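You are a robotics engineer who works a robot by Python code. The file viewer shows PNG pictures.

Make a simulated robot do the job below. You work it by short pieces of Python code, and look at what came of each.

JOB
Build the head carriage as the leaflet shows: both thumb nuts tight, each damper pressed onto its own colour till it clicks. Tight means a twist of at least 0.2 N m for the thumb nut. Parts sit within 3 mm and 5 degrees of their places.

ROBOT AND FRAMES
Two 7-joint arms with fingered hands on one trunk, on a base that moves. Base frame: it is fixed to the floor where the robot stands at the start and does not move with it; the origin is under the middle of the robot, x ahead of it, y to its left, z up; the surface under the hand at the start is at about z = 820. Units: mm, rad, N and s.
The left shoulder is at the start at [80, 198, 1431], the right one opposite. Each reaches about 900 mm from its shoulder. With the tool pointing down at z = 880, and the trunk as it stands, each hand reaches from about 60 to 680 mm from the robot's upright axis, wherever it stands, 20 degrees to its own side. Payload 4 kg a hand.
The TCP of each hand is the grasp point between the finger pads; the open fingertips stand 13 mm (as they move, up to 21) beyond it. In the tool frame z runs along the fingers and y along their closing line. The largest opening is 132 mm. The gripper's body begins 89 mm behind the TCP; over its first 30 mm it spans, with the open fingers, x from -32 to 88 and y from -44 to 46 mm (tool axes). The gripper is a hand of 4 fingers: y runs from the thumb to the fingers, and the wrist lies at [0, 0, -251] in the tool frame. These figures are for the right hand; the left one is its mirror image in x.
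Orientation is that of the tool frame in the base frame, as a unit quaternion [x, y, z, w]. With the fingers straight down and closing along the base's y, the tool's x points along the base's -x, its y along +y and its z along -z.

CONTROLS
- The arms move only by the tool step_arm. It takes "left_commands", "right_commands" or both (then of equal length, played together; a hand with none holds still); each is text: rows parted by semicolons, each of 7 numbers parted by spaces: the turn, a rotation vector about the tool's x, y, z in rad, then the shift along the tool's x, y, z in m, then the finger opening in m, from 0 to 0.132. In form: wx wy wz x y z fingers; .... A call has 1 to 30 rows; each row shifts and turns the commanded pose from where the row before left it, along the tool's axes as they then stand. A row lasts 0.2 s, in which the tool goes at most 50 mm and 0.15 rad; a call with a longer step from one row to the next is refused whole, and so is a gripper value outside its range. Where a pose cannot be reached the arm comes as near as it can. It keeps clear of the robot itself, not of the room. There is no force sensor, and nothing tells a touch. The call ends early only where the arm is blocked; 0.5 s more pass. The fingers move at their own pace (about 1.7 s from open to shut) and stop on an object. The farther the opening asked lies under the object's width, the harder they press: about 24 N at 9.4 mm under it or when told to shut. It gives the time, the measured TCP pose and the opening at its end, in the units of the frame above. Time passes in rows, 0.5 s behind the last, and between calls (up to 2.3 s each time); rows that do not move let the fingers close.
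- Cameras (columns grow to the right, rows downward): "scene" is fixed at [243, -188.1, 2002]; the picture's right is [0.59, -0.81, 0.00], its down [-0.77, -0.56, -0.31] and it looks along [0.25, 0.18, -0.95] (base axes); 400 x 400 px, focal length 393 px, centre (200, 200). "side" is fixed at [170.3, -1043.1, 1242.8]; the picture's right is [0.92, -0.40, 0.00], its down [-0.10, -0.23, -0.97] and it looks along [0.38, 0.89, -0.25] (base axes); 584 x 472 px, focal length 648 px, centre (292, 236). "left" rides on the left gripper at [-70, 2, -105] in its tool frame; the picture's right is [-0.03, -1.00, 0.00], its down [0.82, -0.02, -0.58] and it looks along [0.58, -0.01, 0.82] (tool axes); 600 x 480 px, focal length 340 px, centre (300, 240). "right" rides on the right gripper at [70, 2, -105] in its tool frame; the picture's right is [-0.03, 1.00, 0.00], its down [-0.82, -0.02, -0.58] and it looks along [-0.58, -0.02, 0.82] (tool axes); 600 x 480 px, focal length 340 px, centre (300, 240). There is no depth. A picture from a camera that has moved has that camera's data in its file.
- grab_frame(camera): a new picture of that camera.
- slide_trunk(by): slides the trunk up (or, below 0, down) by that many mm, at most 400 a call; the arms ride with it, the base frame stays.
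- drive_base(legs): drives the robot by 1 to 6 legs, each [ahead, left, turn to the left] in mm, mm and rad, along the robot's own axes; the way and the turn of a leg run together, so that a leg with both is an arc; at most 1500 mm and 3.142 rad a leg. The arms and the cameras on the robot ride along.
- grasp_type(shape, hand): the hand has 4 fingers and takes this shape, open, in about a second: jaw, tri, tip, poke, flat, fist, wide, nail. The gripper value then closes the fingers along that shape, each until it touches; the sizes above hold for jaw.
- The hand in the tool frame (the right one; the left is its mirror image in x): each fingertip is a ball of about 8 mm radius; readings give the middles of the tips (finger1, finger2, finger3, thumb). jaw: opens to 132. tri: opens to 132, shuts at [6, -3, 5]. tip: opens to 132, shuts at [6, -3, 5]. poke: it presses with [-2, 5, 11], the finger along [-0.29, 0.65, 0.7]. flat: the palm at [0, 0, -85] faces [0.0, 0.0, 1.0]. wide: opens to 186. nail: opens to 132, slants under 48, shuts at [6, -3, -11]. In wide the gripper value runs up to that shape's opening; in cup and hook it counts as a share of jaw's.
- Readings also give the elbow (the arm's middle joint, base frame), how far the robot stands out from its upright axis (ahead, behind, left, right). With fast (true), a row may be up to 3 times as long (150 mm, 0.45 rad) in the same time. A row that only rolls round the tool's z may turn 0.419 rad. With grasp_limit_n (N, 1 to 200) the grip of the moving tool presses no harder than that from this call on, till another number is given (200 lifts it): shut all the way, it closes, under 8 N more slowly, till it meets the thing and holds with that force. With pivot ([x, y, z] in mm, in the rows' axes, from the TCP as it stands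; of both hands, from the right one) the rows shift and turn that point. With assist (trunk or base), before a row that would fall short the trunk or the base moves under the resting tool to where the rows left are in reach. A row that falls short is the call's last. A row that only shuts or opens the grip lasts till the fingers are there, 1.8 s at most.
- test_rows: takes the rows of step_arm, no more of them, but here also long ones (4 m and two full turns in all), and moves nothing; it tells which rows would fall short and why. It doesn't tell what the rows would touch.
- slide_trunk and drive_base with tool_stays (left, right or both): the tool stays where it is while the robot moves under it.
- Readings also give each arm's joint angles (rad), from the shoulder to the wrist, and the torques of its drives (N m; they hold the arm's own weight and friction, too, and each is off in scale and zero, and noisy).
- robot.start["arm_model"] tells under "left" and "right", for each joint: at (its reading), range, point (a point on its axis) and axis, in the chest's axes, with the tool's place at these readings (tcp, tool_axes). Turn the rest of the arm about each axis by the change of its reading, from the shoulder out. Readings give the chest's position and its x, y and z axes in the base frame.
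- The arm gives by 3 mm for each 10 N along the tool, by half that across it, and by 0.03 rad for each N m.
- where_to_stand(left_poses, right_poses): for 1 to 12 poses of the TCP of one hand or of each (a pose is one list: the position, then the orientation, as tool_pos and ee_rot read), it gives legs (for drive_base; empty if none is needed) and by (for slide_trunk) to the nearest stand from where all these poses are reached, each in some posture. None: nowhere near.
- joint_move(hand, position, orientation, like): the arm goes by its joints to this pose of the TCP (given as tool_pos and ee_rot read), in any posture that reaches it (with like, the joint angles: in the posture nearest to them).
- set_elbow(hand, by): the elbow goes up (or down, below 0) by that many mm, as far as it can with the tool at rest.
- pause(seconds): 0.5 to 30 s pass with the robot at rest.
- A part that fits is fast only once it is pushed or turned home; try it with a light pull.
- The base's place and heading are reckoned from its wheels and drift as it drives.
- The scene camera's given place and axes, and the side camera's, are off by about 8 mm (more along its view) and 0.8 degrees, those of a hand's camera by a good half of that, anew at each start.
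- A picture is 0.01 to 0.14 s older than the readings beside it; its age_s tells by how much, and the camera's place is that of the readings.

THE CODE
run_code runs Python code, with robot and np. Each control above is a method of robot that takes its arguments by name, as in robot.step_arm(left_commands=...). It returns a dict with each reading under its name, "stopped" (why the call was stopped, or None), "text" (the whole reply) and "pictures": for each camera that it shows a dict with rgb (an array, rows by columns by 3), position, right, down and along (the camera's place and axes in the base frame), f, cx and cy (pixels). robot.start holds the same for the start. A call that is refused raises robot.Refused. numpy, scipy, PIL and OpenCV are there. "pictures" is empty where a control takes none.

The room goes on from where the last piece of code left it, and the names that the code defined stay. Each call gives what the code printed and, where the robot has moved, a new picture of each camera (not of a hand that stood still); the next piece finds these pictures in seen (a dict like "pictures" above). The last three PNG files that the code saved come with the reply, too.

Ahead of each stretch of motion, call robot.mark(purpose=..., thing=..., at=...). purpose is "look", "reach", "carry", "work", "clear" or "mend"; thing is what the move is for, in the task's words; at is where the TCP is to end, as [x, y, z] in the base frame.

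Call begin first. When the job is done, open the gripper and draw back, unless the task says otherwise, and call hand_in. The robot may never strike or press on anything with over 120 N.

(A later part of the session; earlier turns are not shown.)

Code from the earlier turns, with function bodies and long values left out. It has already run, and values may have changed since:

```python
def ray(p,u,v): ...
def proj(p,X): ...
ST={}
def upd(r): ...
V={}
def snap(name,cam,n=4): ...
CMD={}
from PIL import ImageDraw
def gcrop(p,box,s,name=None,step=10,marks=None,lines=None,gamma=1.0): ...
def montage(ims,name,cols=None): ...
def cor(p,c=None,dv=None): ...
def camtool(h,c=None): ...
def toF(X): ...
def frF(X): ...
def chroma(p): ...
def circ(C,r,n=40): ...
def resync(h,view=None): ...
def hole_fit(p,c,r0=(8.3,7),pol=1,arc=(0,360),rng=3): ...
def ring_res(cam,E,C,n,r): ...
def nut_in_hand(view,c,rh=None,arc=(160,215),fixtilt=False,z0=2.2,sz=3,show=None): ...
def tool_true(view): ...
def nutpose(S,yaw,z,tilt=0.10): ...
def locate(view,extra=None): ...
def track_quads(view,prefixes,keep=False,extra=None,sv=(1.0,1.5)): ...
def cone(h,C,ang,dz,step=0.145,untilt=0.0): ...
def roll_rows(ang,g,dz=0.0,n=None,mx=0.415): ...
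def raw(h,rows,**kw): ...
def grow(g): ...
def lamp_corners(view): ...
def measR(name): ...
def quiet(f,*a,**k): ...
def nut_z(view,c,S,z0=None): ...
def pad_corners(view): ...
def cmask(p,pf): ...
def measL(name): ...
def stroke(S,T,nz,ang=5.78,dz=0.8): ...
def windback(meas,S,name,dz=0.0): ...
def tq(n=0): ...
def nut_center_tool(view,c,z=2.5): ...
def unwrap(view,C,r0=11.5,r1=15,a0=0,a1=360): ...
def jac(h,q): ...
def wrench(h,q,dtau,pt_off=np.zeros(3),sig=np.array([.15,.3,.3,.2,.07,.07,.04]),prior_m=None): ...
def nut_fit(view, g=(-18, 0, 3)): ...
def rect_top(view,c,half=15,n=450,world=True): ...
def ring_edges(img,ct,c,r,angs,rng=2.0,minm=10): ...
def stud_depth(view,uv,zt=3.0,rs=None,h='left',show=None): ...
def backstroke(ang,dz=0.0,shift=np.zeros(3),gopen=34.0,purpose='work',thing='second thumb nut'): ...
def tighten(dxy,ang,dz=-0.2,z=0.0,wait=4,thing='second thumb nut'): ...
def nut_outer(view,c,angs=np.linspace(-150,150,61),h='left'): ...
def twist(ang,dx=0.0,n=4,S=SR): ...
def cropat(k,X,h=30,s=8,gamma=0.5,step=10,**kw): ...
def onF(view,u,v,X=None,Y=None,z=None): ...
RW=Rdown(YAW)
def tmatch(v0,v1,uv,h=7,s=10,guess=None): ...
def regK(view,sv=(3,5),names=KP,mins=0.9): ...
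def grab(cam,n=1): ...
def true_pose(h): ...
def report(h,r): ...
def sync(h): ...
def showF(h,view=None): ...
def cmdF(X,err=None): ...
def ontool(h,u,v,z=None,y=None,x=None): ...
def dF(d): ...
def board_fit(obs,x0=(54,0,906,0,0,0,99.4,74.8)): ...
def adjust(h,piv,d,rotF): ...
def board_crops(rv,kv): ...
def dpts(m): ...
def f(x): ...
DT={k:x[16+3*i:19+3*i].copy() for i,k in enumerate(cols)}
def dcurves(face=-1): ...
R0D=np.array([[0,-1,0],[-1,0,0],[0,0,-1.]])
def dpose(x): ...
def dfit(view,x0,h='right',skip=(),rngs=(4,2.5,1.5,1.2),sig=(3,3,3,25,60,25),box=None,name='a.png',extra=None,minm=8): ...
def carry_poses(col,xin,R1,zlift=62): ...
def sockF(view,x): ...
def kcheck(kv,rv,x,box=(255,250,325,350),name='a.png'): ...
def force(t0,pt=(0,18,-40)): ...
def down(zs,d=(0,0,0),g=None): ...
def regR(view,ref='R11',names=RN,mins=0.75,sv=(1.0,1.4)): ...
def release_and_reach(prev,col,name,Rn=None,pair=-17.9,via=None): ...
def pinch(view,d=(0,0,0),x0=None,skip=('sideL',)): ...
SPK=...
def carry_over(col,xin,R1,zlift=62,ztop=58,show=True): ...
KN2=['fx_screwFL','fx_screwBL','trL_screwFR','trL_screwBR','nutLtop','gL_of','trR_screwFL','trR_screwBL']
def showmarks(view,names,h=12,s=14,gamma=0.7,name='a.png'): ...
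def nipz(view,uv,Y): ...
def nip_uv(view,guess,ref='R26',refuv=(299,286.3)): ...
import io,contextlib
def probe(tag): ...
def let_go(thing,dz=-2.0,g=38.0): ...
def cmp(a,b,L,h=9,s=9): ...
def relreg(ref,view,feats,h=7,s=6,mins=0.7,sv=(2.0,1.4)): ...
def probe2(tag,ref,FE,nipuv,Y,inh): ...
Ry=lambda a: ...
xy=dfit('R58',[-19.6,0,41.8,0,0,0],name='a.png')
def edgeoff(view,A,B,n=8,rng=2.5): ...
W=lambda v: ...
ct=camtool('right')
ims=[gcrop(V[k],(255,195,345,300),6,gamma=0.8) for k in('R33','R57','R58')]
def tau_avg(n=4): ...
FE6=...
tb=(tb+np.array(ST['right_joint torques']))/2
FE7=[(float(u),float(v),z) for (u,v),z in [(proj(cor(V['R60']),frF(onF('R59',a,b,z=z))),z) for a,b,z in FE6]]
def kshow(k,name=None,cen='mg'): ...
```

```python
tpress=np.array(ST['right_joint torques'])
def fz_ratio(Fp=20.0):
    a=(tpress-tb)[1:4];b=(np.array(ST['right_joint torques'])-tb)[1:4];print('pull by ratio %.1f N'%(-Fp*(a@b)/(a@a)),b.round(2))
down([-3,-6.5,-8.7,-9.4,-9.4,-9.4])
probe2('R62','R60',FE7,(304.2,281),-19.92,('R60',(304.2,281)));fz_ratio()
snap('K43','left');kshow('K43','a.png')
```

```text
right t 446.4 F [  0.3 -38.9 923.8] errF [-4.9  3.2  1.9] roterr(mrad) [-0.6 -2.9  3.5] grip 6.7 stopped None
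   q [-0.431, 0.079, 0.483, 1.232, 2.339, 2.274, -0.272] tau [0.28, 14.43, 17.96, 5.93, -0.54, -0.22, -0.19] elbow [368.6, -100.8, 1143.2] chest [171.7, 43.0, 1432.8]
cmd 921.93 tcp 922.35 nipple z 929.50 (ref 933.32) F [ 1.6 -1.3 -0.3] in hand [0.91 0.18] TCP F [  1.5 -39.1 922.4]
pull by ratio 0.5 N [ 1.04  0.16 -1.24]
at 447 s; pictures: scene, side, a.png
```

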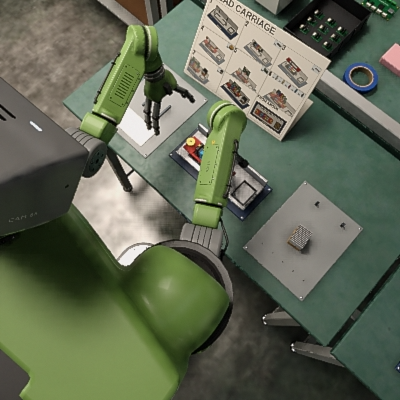

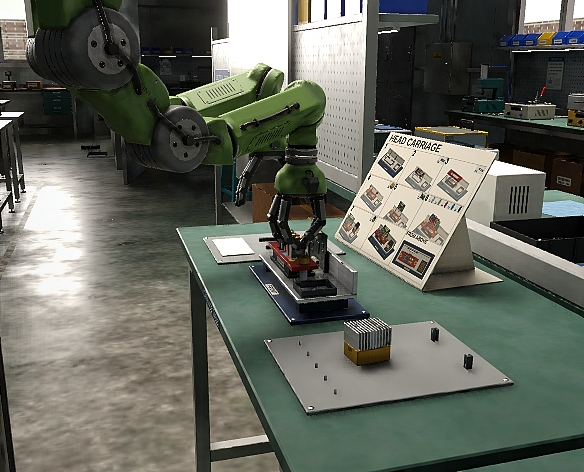

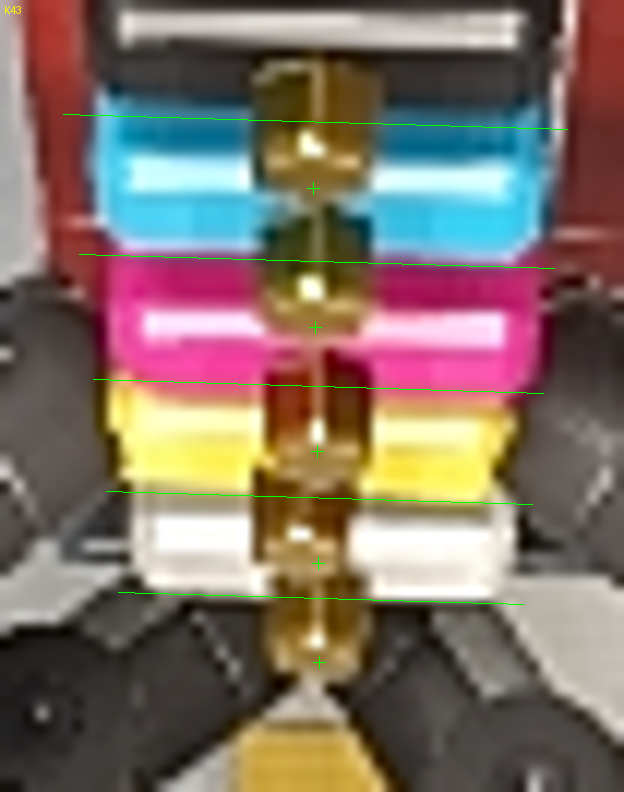

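```python
down([-0.8,-1.3,-1.3])
probe2('R63','R60',FE7,(304.2,281),-19.92,('R60',(304.2,281)));fz_ratio()
snap('K44','left');kshow('K44','a.png')
```

```text
right t 449.8 F [  0.3 -38.9 924. ] errF [-4.9  3.2  0.8] roterr(mrad) [-1.9 -1.4  0.7] grip 6.7 stopped None
   q [-0.433, 0.079, 0.485, 1.23, 2.335, 2.278, -0.274] tau [0.5, 14.31, 18.28, 7.31, -0.47, -0.15, -0.12] elbow [368.6, -100.8, 1143.2] chest [171.9, 43.0, 1432.8]
cmd 923.23 tcp 922.75 nipple z 929.53 (ref 933.32) F [ 0.7 -2.2  2.1] in hand [ 0.94 -0.13] TCP F [  1.5 -39.3 922.7]
pull by ratio 2.0 N [0.93 0.48 0.14]
at 451 s; pictures: scene, side, a.png
```

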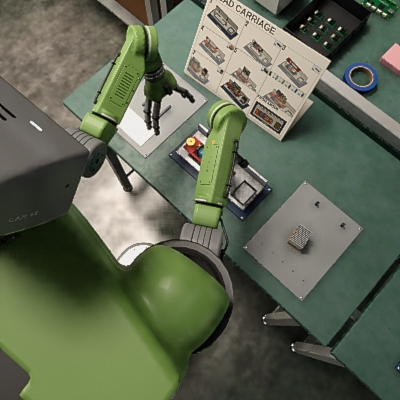

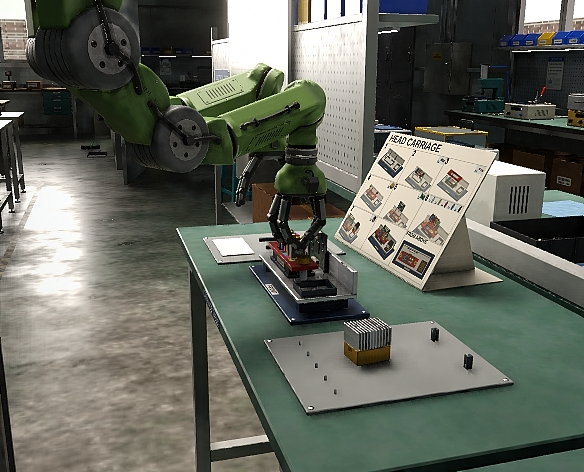

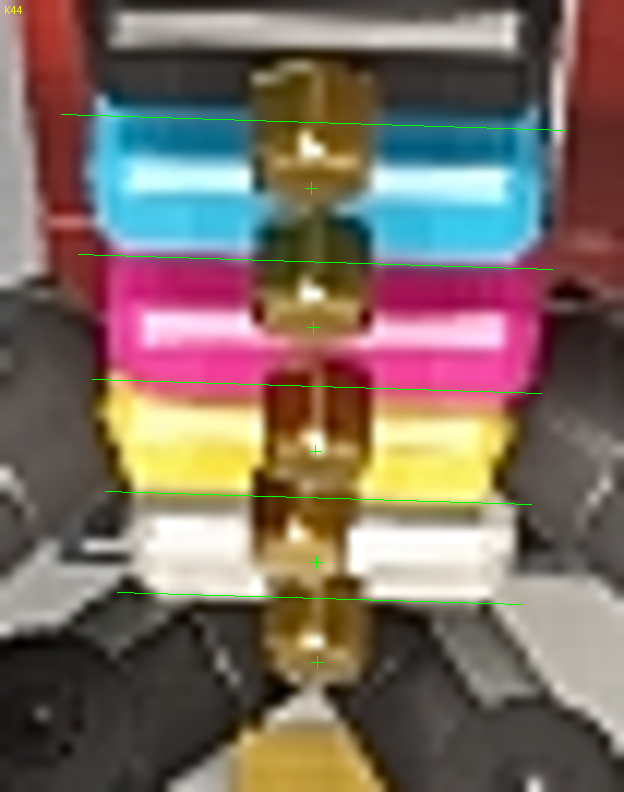

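```python
let_go('yellow damper',dz=-1.6,g=35.0)
snap('R64','right');relreg('R60','R64',FE7);showF('right','R64');print(ST['right_fingertips']);force(tb)
snap('K45','left');kshow('K45','b.png')
cr=cor(V['R64']);Ls=[]
for k in SPK: Ls+=[proj(cr,frF([0.25,SPK[k][1],880])+P@(RW@R0D).T) for n,P in dcurves(-1).items() if n[:2] in('tf','to','tn')]
gcrop(V['R64'],(235,190,375,390),6,'a.png',gamma=0.8,lines=Ls,marks=proj(cr,np.array([frF([0.2,SPK[n][1],930.2]) for n in SPK])))
gcrop(V['R64'],(80,90,300,400),4,'c.png',gamma=0.55)
```

```text
right t 452.1 F [ -0.6 -39.7 923.6] errF [-5.8  2.4  2. ] roterr(mrad) [ 1.  -1.6  6.3] grip 33.7 stopped None
   q [-0.433, 0.077, 0.483, 1.232, 2.34, 2.278, -0.276] tau [2.1, 15.96, 19.26, 6.95, -1.01, -1.97, -0.07] elbow [368.6, -100.8, 1143.2] chest [167.6, 43.3, 1432.0]
['tmp1', 'tmp2', 'tmp3', 'tmp4', 'tmp5', 'tmp8', 'tmp9', 'tmp10', 'tmp11', 'tmp12', 'tmp13']
R64 dv [ 0.7  -0.19  1.31  0.55  0.1   1.42] res [ 0.2 -0.1 -0.  -0.1  0.2  0.  -0.2  0.3 -0.4  0.1 -0.   0.2 -0.  -0.   0.  -0.1 -0.2  0.2  0.2  0.   0.6 -1.2]
right TCP F [ -1.   -39.43 922.84] errF [-6.24  2.6   1.21] rot vs RW (F axes, mrad) [11.8 27.7  6.4]
[[18.3, 24.6, 5.1], [-18.1, 26.1, 4.6], [-18.3, -20.8, 4.3], [17.6, -24.7, 5.7]]
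force on the world (F axes) [ 9.7  0.  -4.9] moments [0.24 0.36 0.05]
at 452 s; pictures: scene, right, side, b.png, a.png, c.png
```

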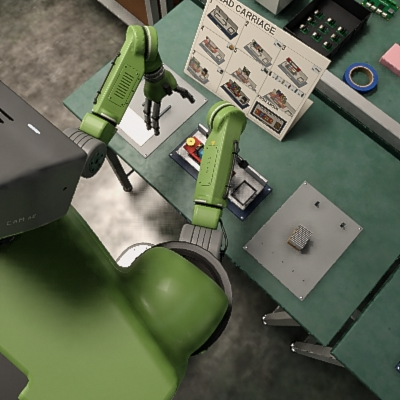

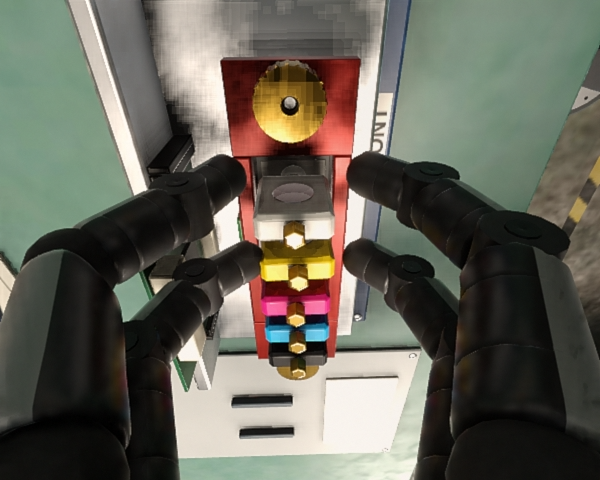

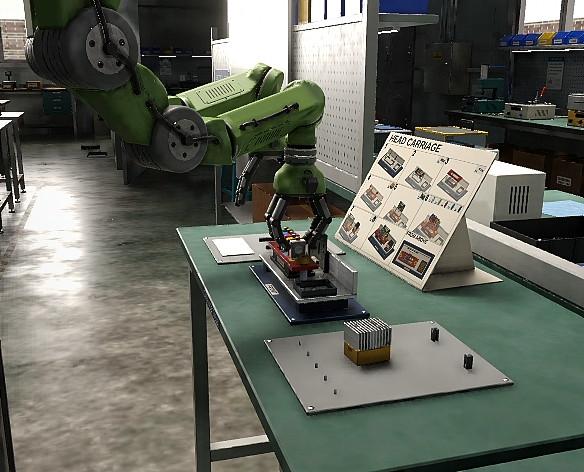

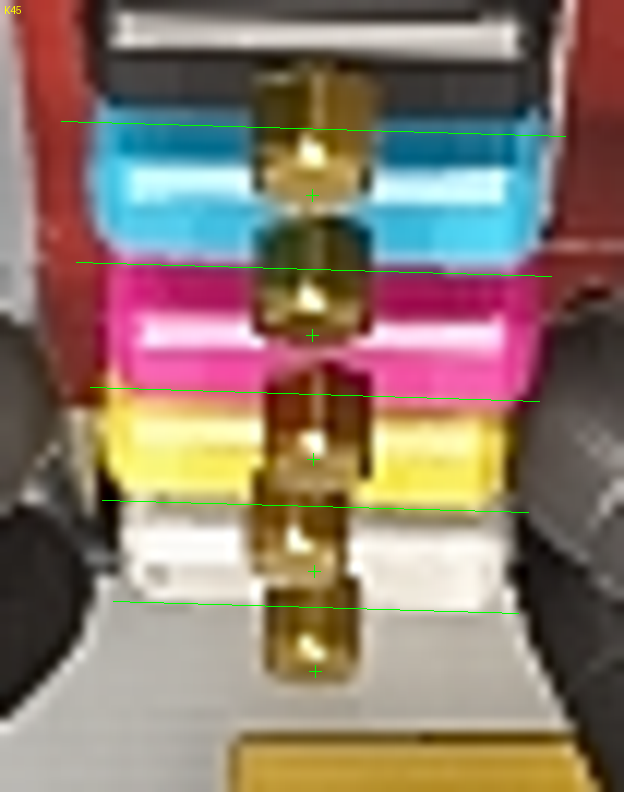

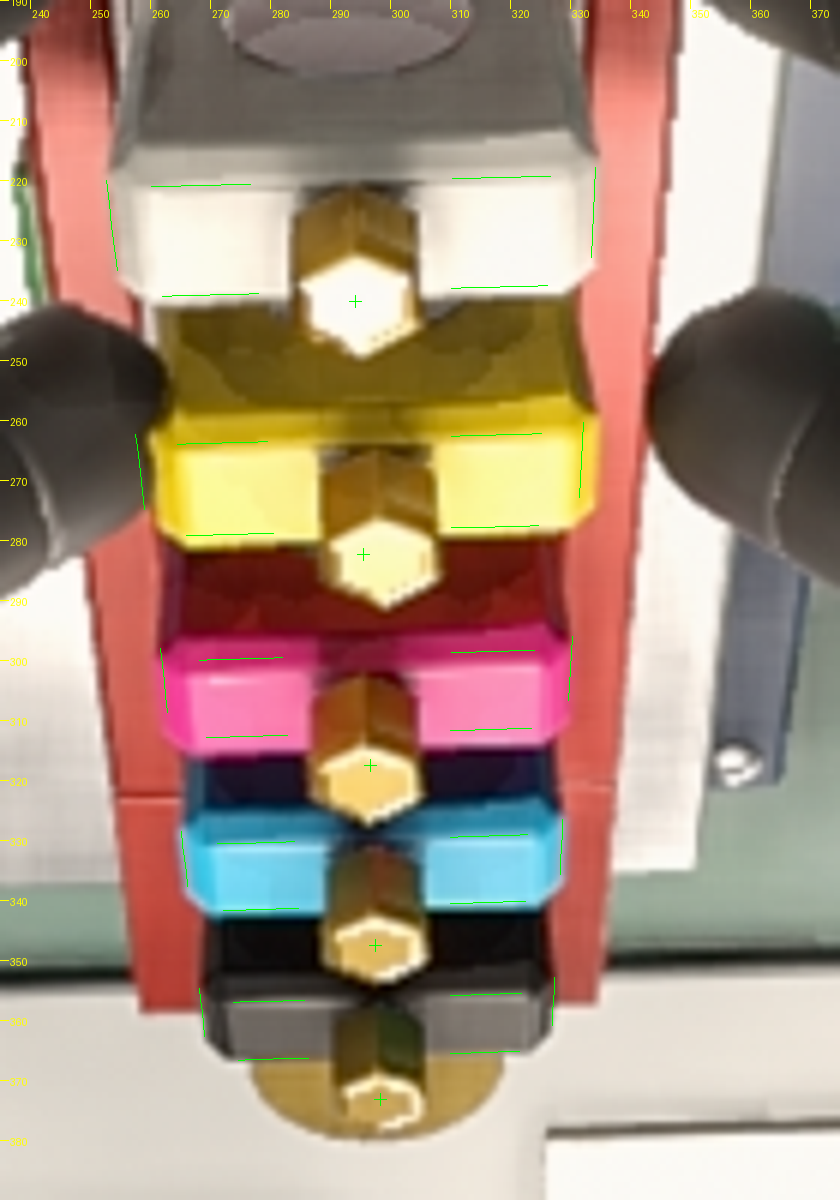

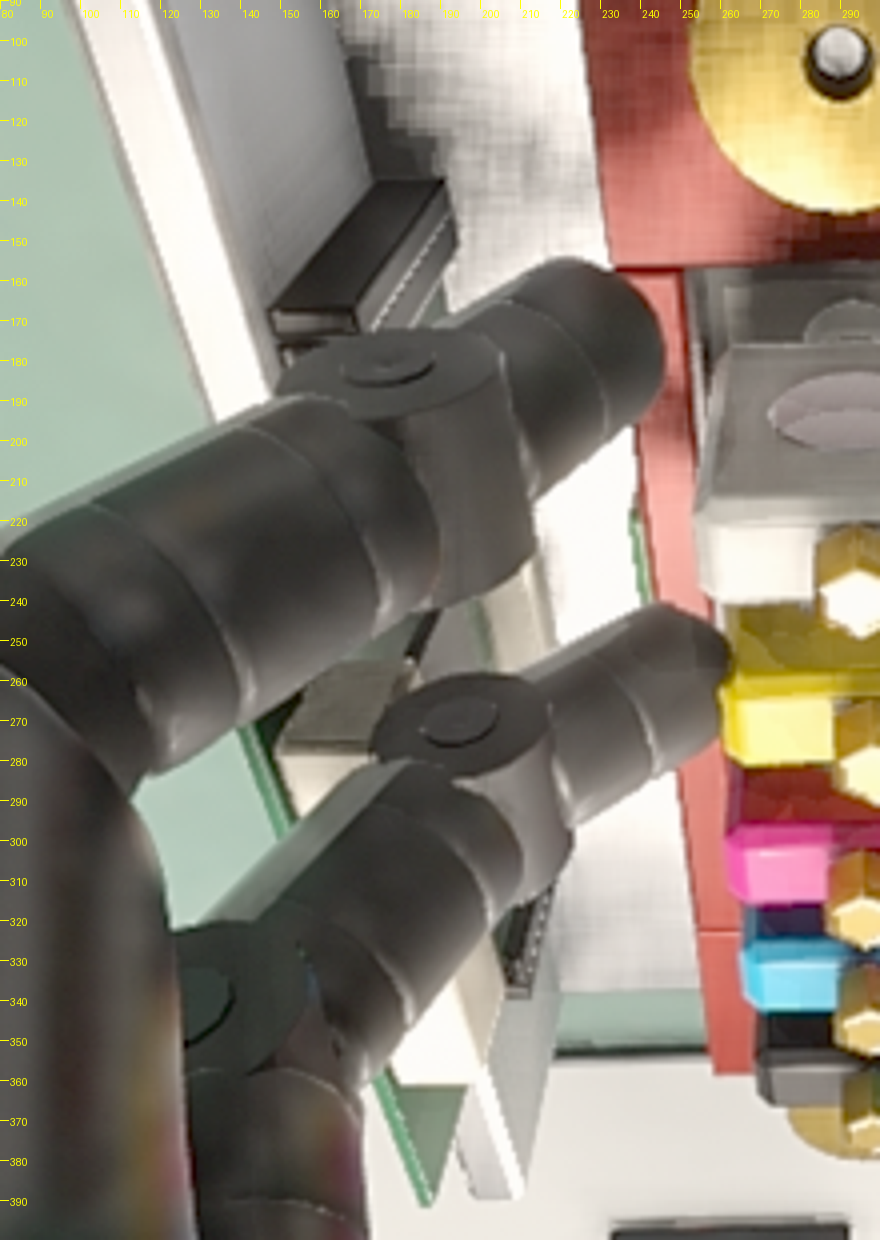

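```python
down([-1.5,-4.5,-9,-13])
snap('R65','right');relreg('R60','R65',FE7);showF('right','R65');print(ST['right_fingertips']);force(tb)
snap('K46','left');kshow('K46','b.png')
cr=cor(V['R65']);Ls=[]
for k in SPK: Ls+=[proj(cr,frF([0.25,SPK[k][1],880])+P@(RW@R0D).T) for n,P in dcurves(-1).items() if n[:2] in('tf','to','tn')]
gcrop(V['R65'],(235,170,375,370),6,'a.png',gamma=0.8,lines=Ls,marks=proj(cr,np.array([frF([0.2,SPK[n][1],930.2]) for n in SPK])))
montage([gcrop(V[k],(300,205,385,375),6,gamma=0.8) for k in('K39','K46')],'c.png')
```

```text
right t 453.4 F [  0.9 -39.2 936.5] errF [-4.4  2.8  1.9] roterr(mrad) [-0.4 -0.   2. ] grip 36.2 stopped None
   q [-0.431, 0.07, 0.522, 1.234, 2.3, 2.337, -0.314] tau [0.59, 14.43, 18.03, 6.11, -0.34, -0.53, -0.08] elbow [366.4, -100.6, 1146.3] chest [170.8, 42.6, 1433.6]
['tmp1', 'tmp2', 'tmp3', 'tmp4', 'tmp5', 'tmp6', 'tmp7', 'tmp8', 'tmp9', 'tmp10', 'tmp11', 'tmp12', 'tmp13']
R65 dv [-0.42 -0.25  0.84  0.54  0.08  0.02] res [-0.   0.1  0.  -0.   0.2 -0.1 -0.  -0.1 -0.2  0.1  0.2 -0.  -0.2 -0.   0.1  0.2  0.2  0.1 -0.5  0.1 -0.1  0.1  0.  -0.1  0.2 -0.1]
right TCP F [  1.31 -39.33 936.04] errF [-3.93  2.69  1.41] rot vs RW (F axes, mrad) [11.5 29.   4.2]
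[[18.3, 24.6, 5.1], [-18.1, 26.1, 4.6], [-18.3, -32.4, 6.3], [17.6, -24.7, 5.7]]
force on the world (F axes) [ 3.6 -0.2 -2.4] moments [ 0.03  0.32 -0.04]
at 453 s; pictures: scene, right, side, b.png, a.png, c.png
```

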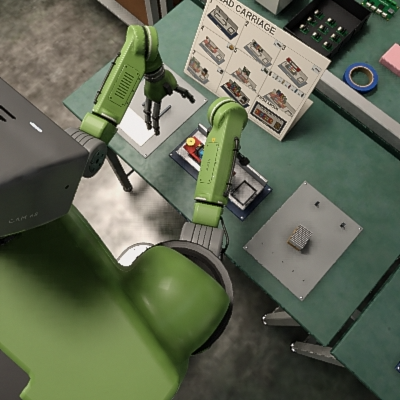

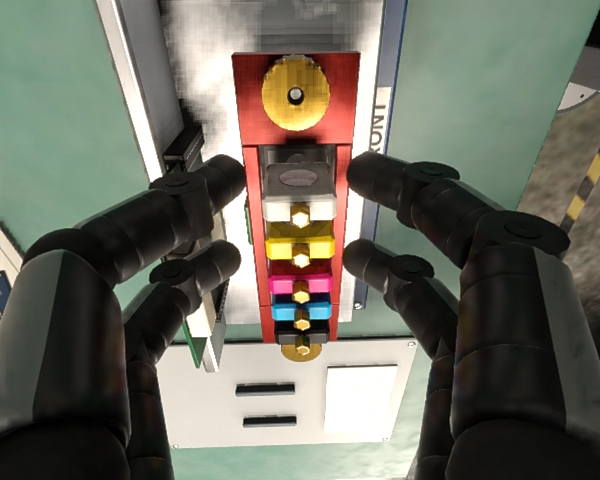

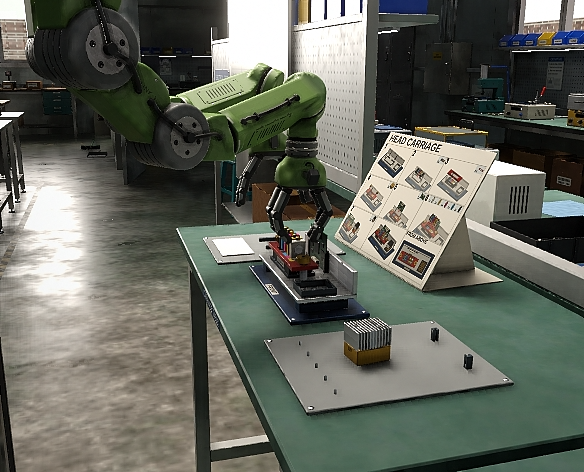

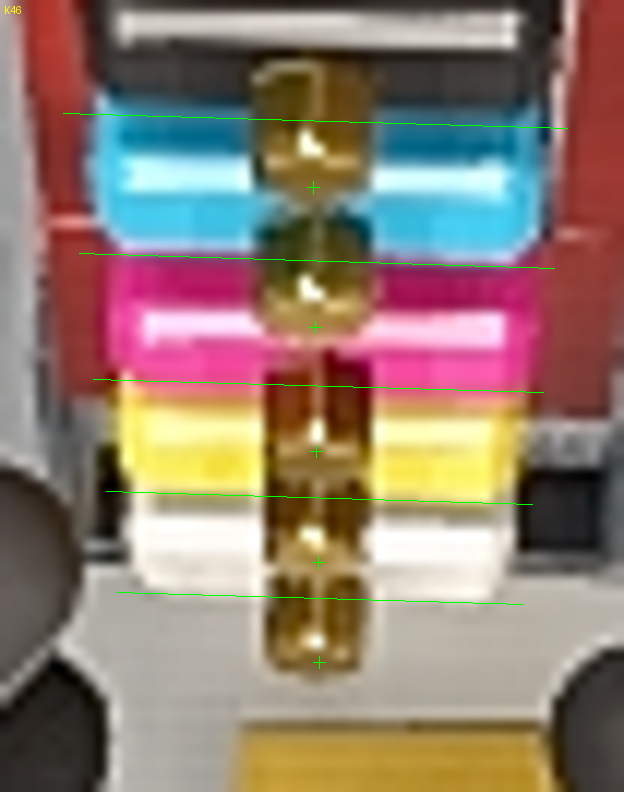

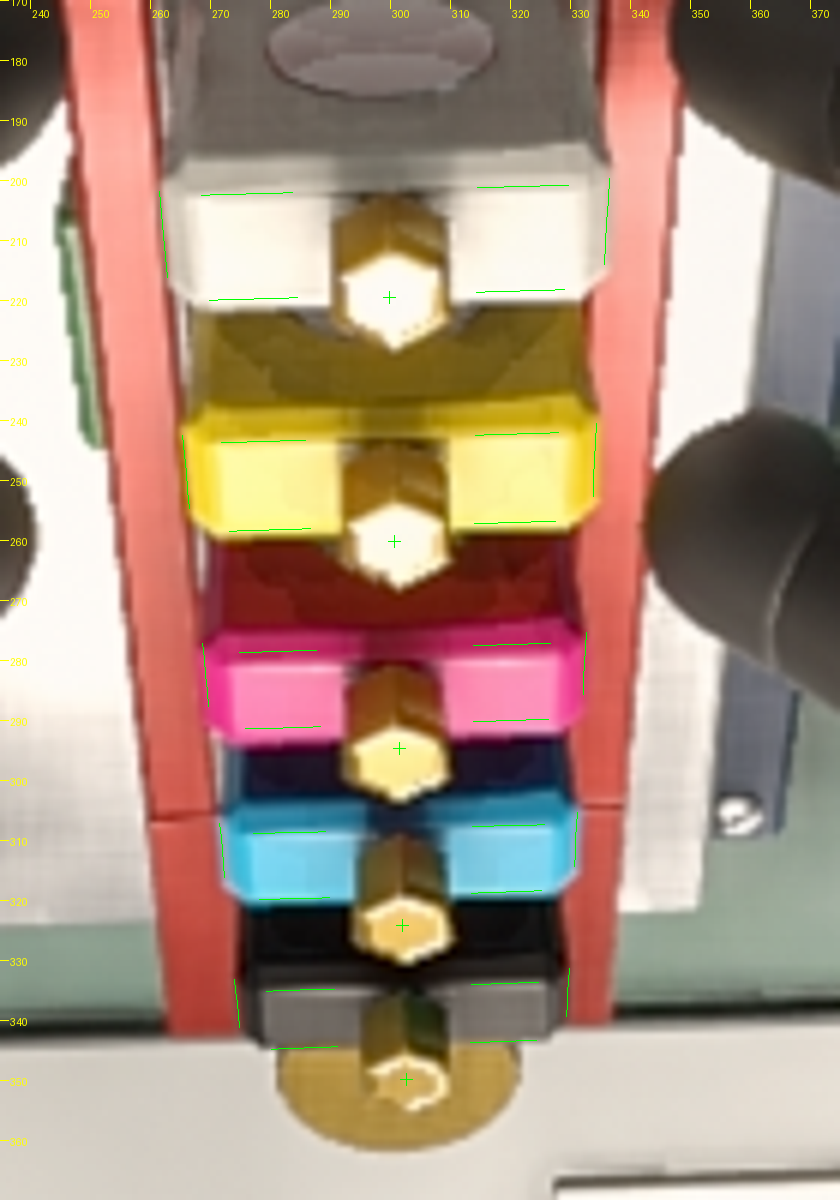

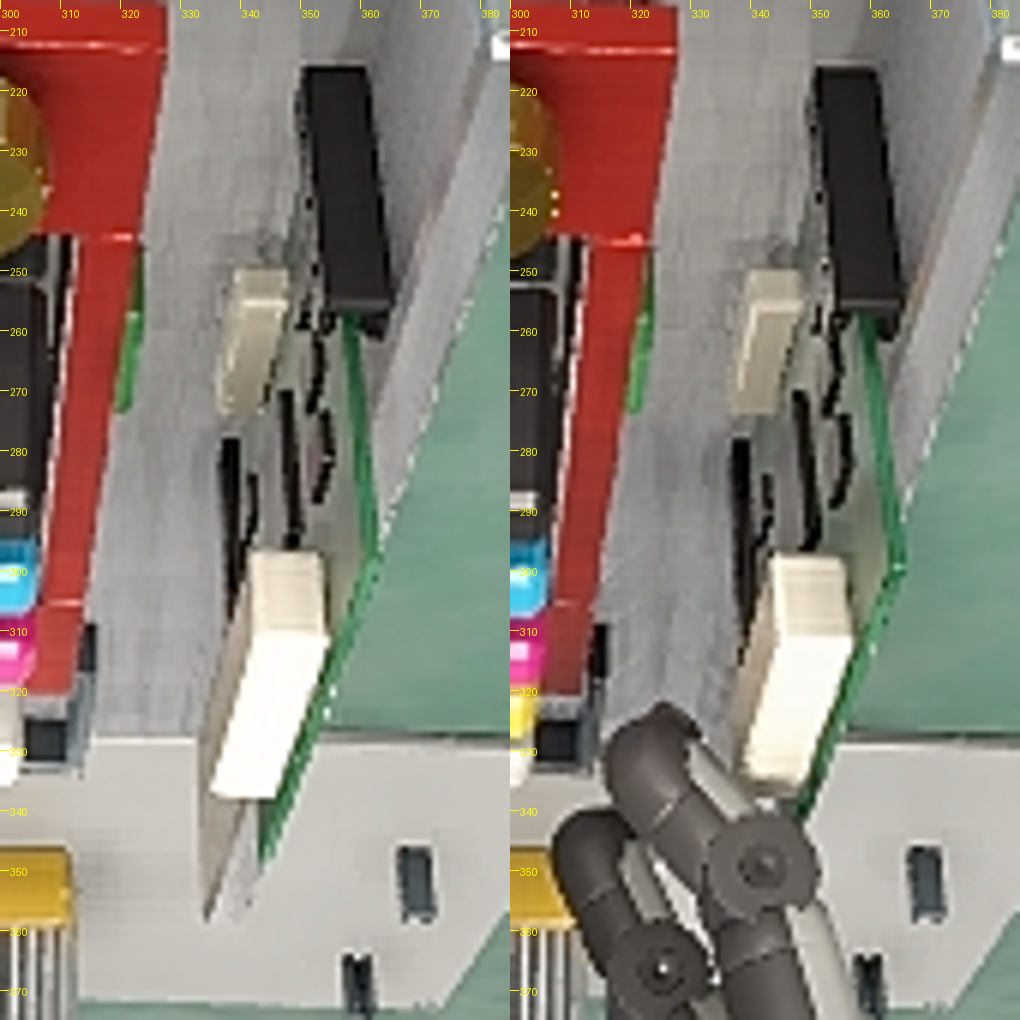

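```python
r=upd(robot.pause(seconds=0.6));report('right',r);print(ST['right_fingertips']);force(tb)
snap('R66','right');snap('K47','left')
montage([gcrop(V[k],(300,205,385,385),6,gamma=0.8) for k in('K39','K46','K47')],'c.png')
montage([gcrop(V[k],(100,120,300,400),3.5,gamma=0.55) for k in('R65','R66')],'a.png')
```

```text
right t 454.0 F [  2.5 -39.9 936.7] errF [-2.8  2.1  2.1] roterr(mrad) [-1.7  1.5  2. ] grip 35.0 stopped None
   q [-0.429, 0.072, 0.522, 1.232, 2.299, 2.337, -0.312] tau [-0.42, 13.16, 17.12, 6.32, 0.0, 0.08, -0.16] elbow [366.4, -100.6, 1146.3] chest [171.5, 43.5, 1432.1]
[[18.3, 24.6, 5.1], [-18.1, 26.1, 4.6], [-17.8, -29.1, 6.6], [17.6, -24.7, 5.7]]
force on the world (F axes) [ 0.  -0.3 -1.2] moments [-0.07  0.11 -0.01]
at 454 s; pictures: scene, side, c.png, a.png
```

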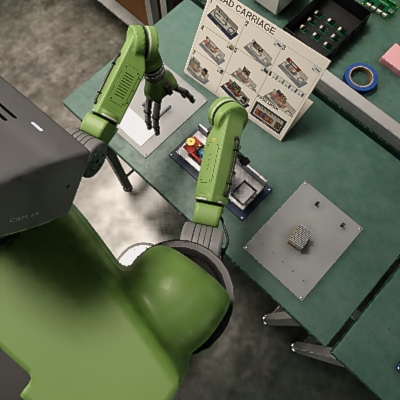

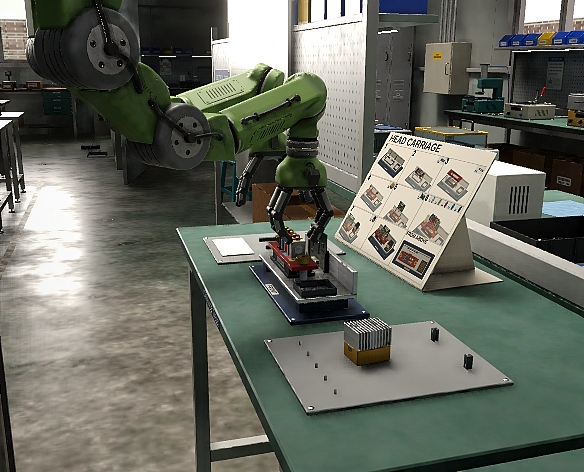

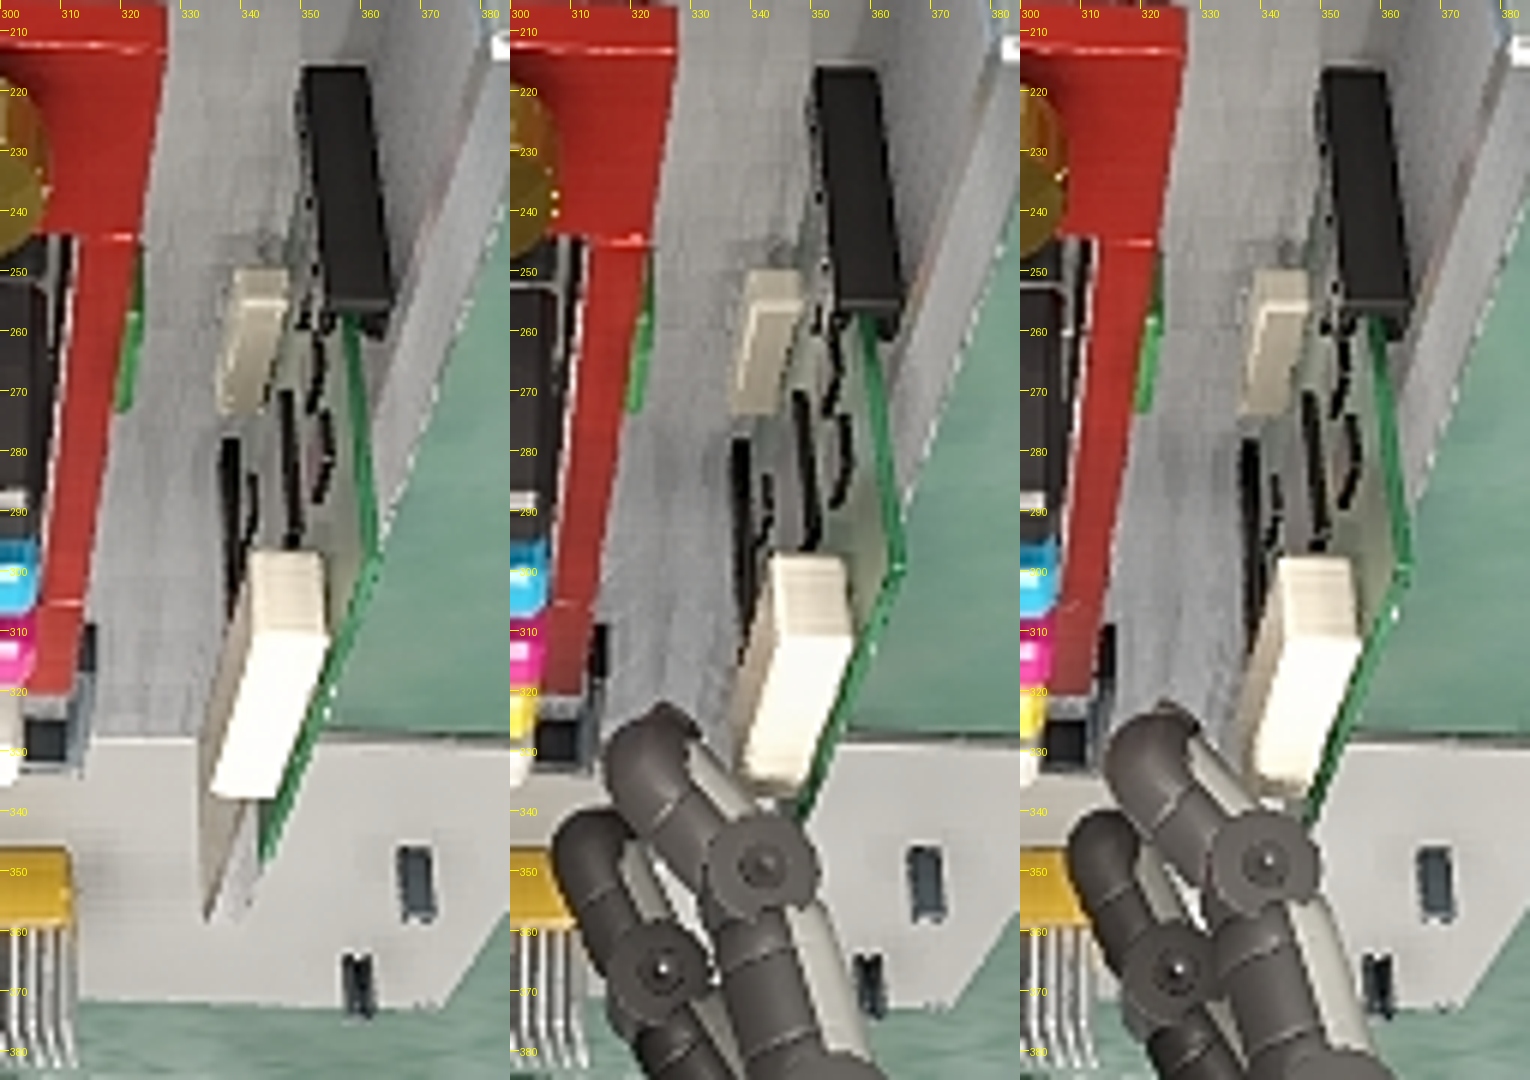

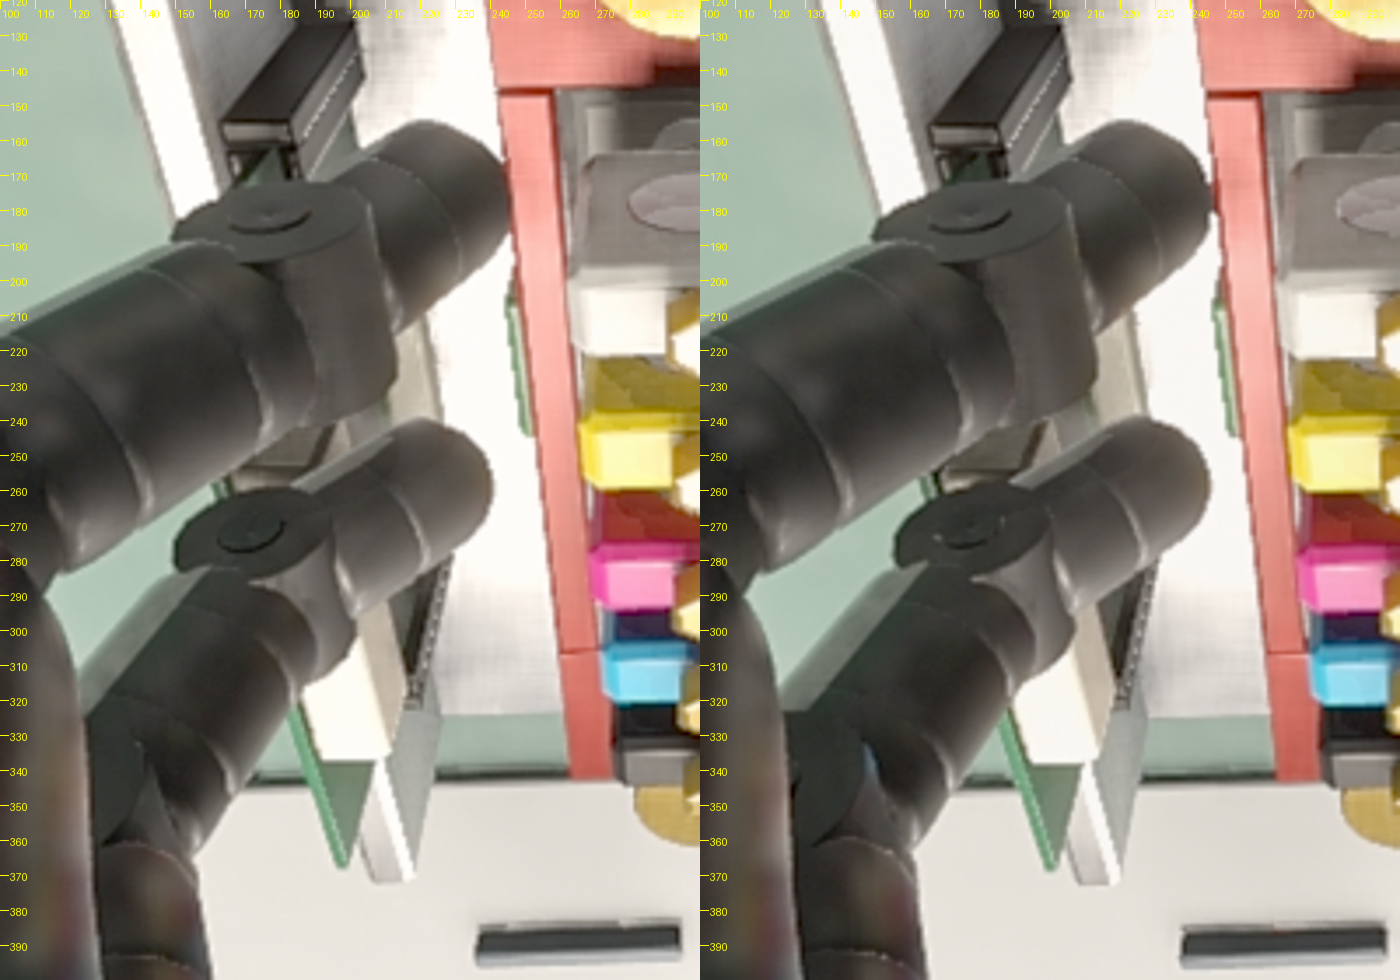

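```python
def k_in_tool(kv,rv,u,v,x):
    T,R=tool_true(rv);o,d=ray(cor(V[kv]),u,v);o=R.T@(o-T);d=R.T@d;return o+d*(x-o[0])/d[0]
montage([gcrop(V['K24'],(205,265,385,425),4.5,gamma=0.7),gcrop(V['R36'],(60,130,540,400),2,gamma=0.55,step=20)],'a.png')
for h in (8,9.5,11):
    print('h',h)
    print(' thumb ',ontool('right',172,180.5,x=18+h).round(1),k_in_tool('K24','R36',330,329.5,18-h).round(1))
    print(' f3    ',ontool('right',182,270,x=-18+h).round(1),k_in_tool('K24','R36',344,304,-18-h).round(1))
    print(' f1    ',ontool('right',433,170,x=18+h).round(1))
    print(' f2    ',ontool('right',413,267,x=-18+h).round(1),k_in_tool('K24','R36',230,300,-18-h).round(1))
# connector and board now
relreg('R60','R66',FE7)
with contextlib.redirect_stdout(io.StringIO()): regK('K47',(3,5),names=KN2)
montage([gcrop(V['K47'],(325,285,375,350),12,gamma=1.3,step=5),gcrop(V['R66'],(175,315,230,380),12,gamma=1.3,step=5)],'b.png')
```

```text
h 8
 thumb  [ 26.  -36.2 -12.3] [ 10.  -33.8 -14.2]
 f3     [-10.  -41.8 -10.3] [-26.  -40.8  -9.7]
 f1     [26.  41.6 -8.4]
 f2     [-10.   41.1 -10.5] [-26.   41.4  -9.1]
h 9.5
 thumb  [ 27.5 -34.8 -15.6] [  8.5 -33.7 -14.8]
 f3     [ -8.5 -40.9 -12.1] [-27.5 -40.6 -10.5]
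 f1     [ 27.5  40.2 -11.8]
 f2     [ -8.5  40.4 -12.3] [-27.5  41.1  -9.9]
h 11
 thumb  [ 29.  -33.4 -18.8] [  7.  -33.5 -15.4]
 f3     [ -7.  -40.1 -13.9] [-29.  -40.4 -11.2]
 f1     [ 29.   38.9 -15.2]
 f2     [ -7.   39.6 -14.1] [-29.   40.7 -10.7]
['tmp1', 'tmp2', 'tmp3', 'tmp4', 'tmp5', 'tmp6', 'tmp7', 'tmp8', 'tmp9', 'tmp10', 'tmp11', 'tmp12', 'tmp13']
R66 dv [ 1.25 -0.62  0.15  0.42 -0.3   0.87] res [ 0.   0.1 -0.1 -0.   0.1 -0.1  0.1  0.1 -0.2 -0.   0.3  0.1 -0.2  0.   0.1  0.3 -0.1  0.1  0.1  0.  -0.1  0.   0.1  0.1 -0.  -1.5]
at 454 s; pictures: a.png, b.png
```

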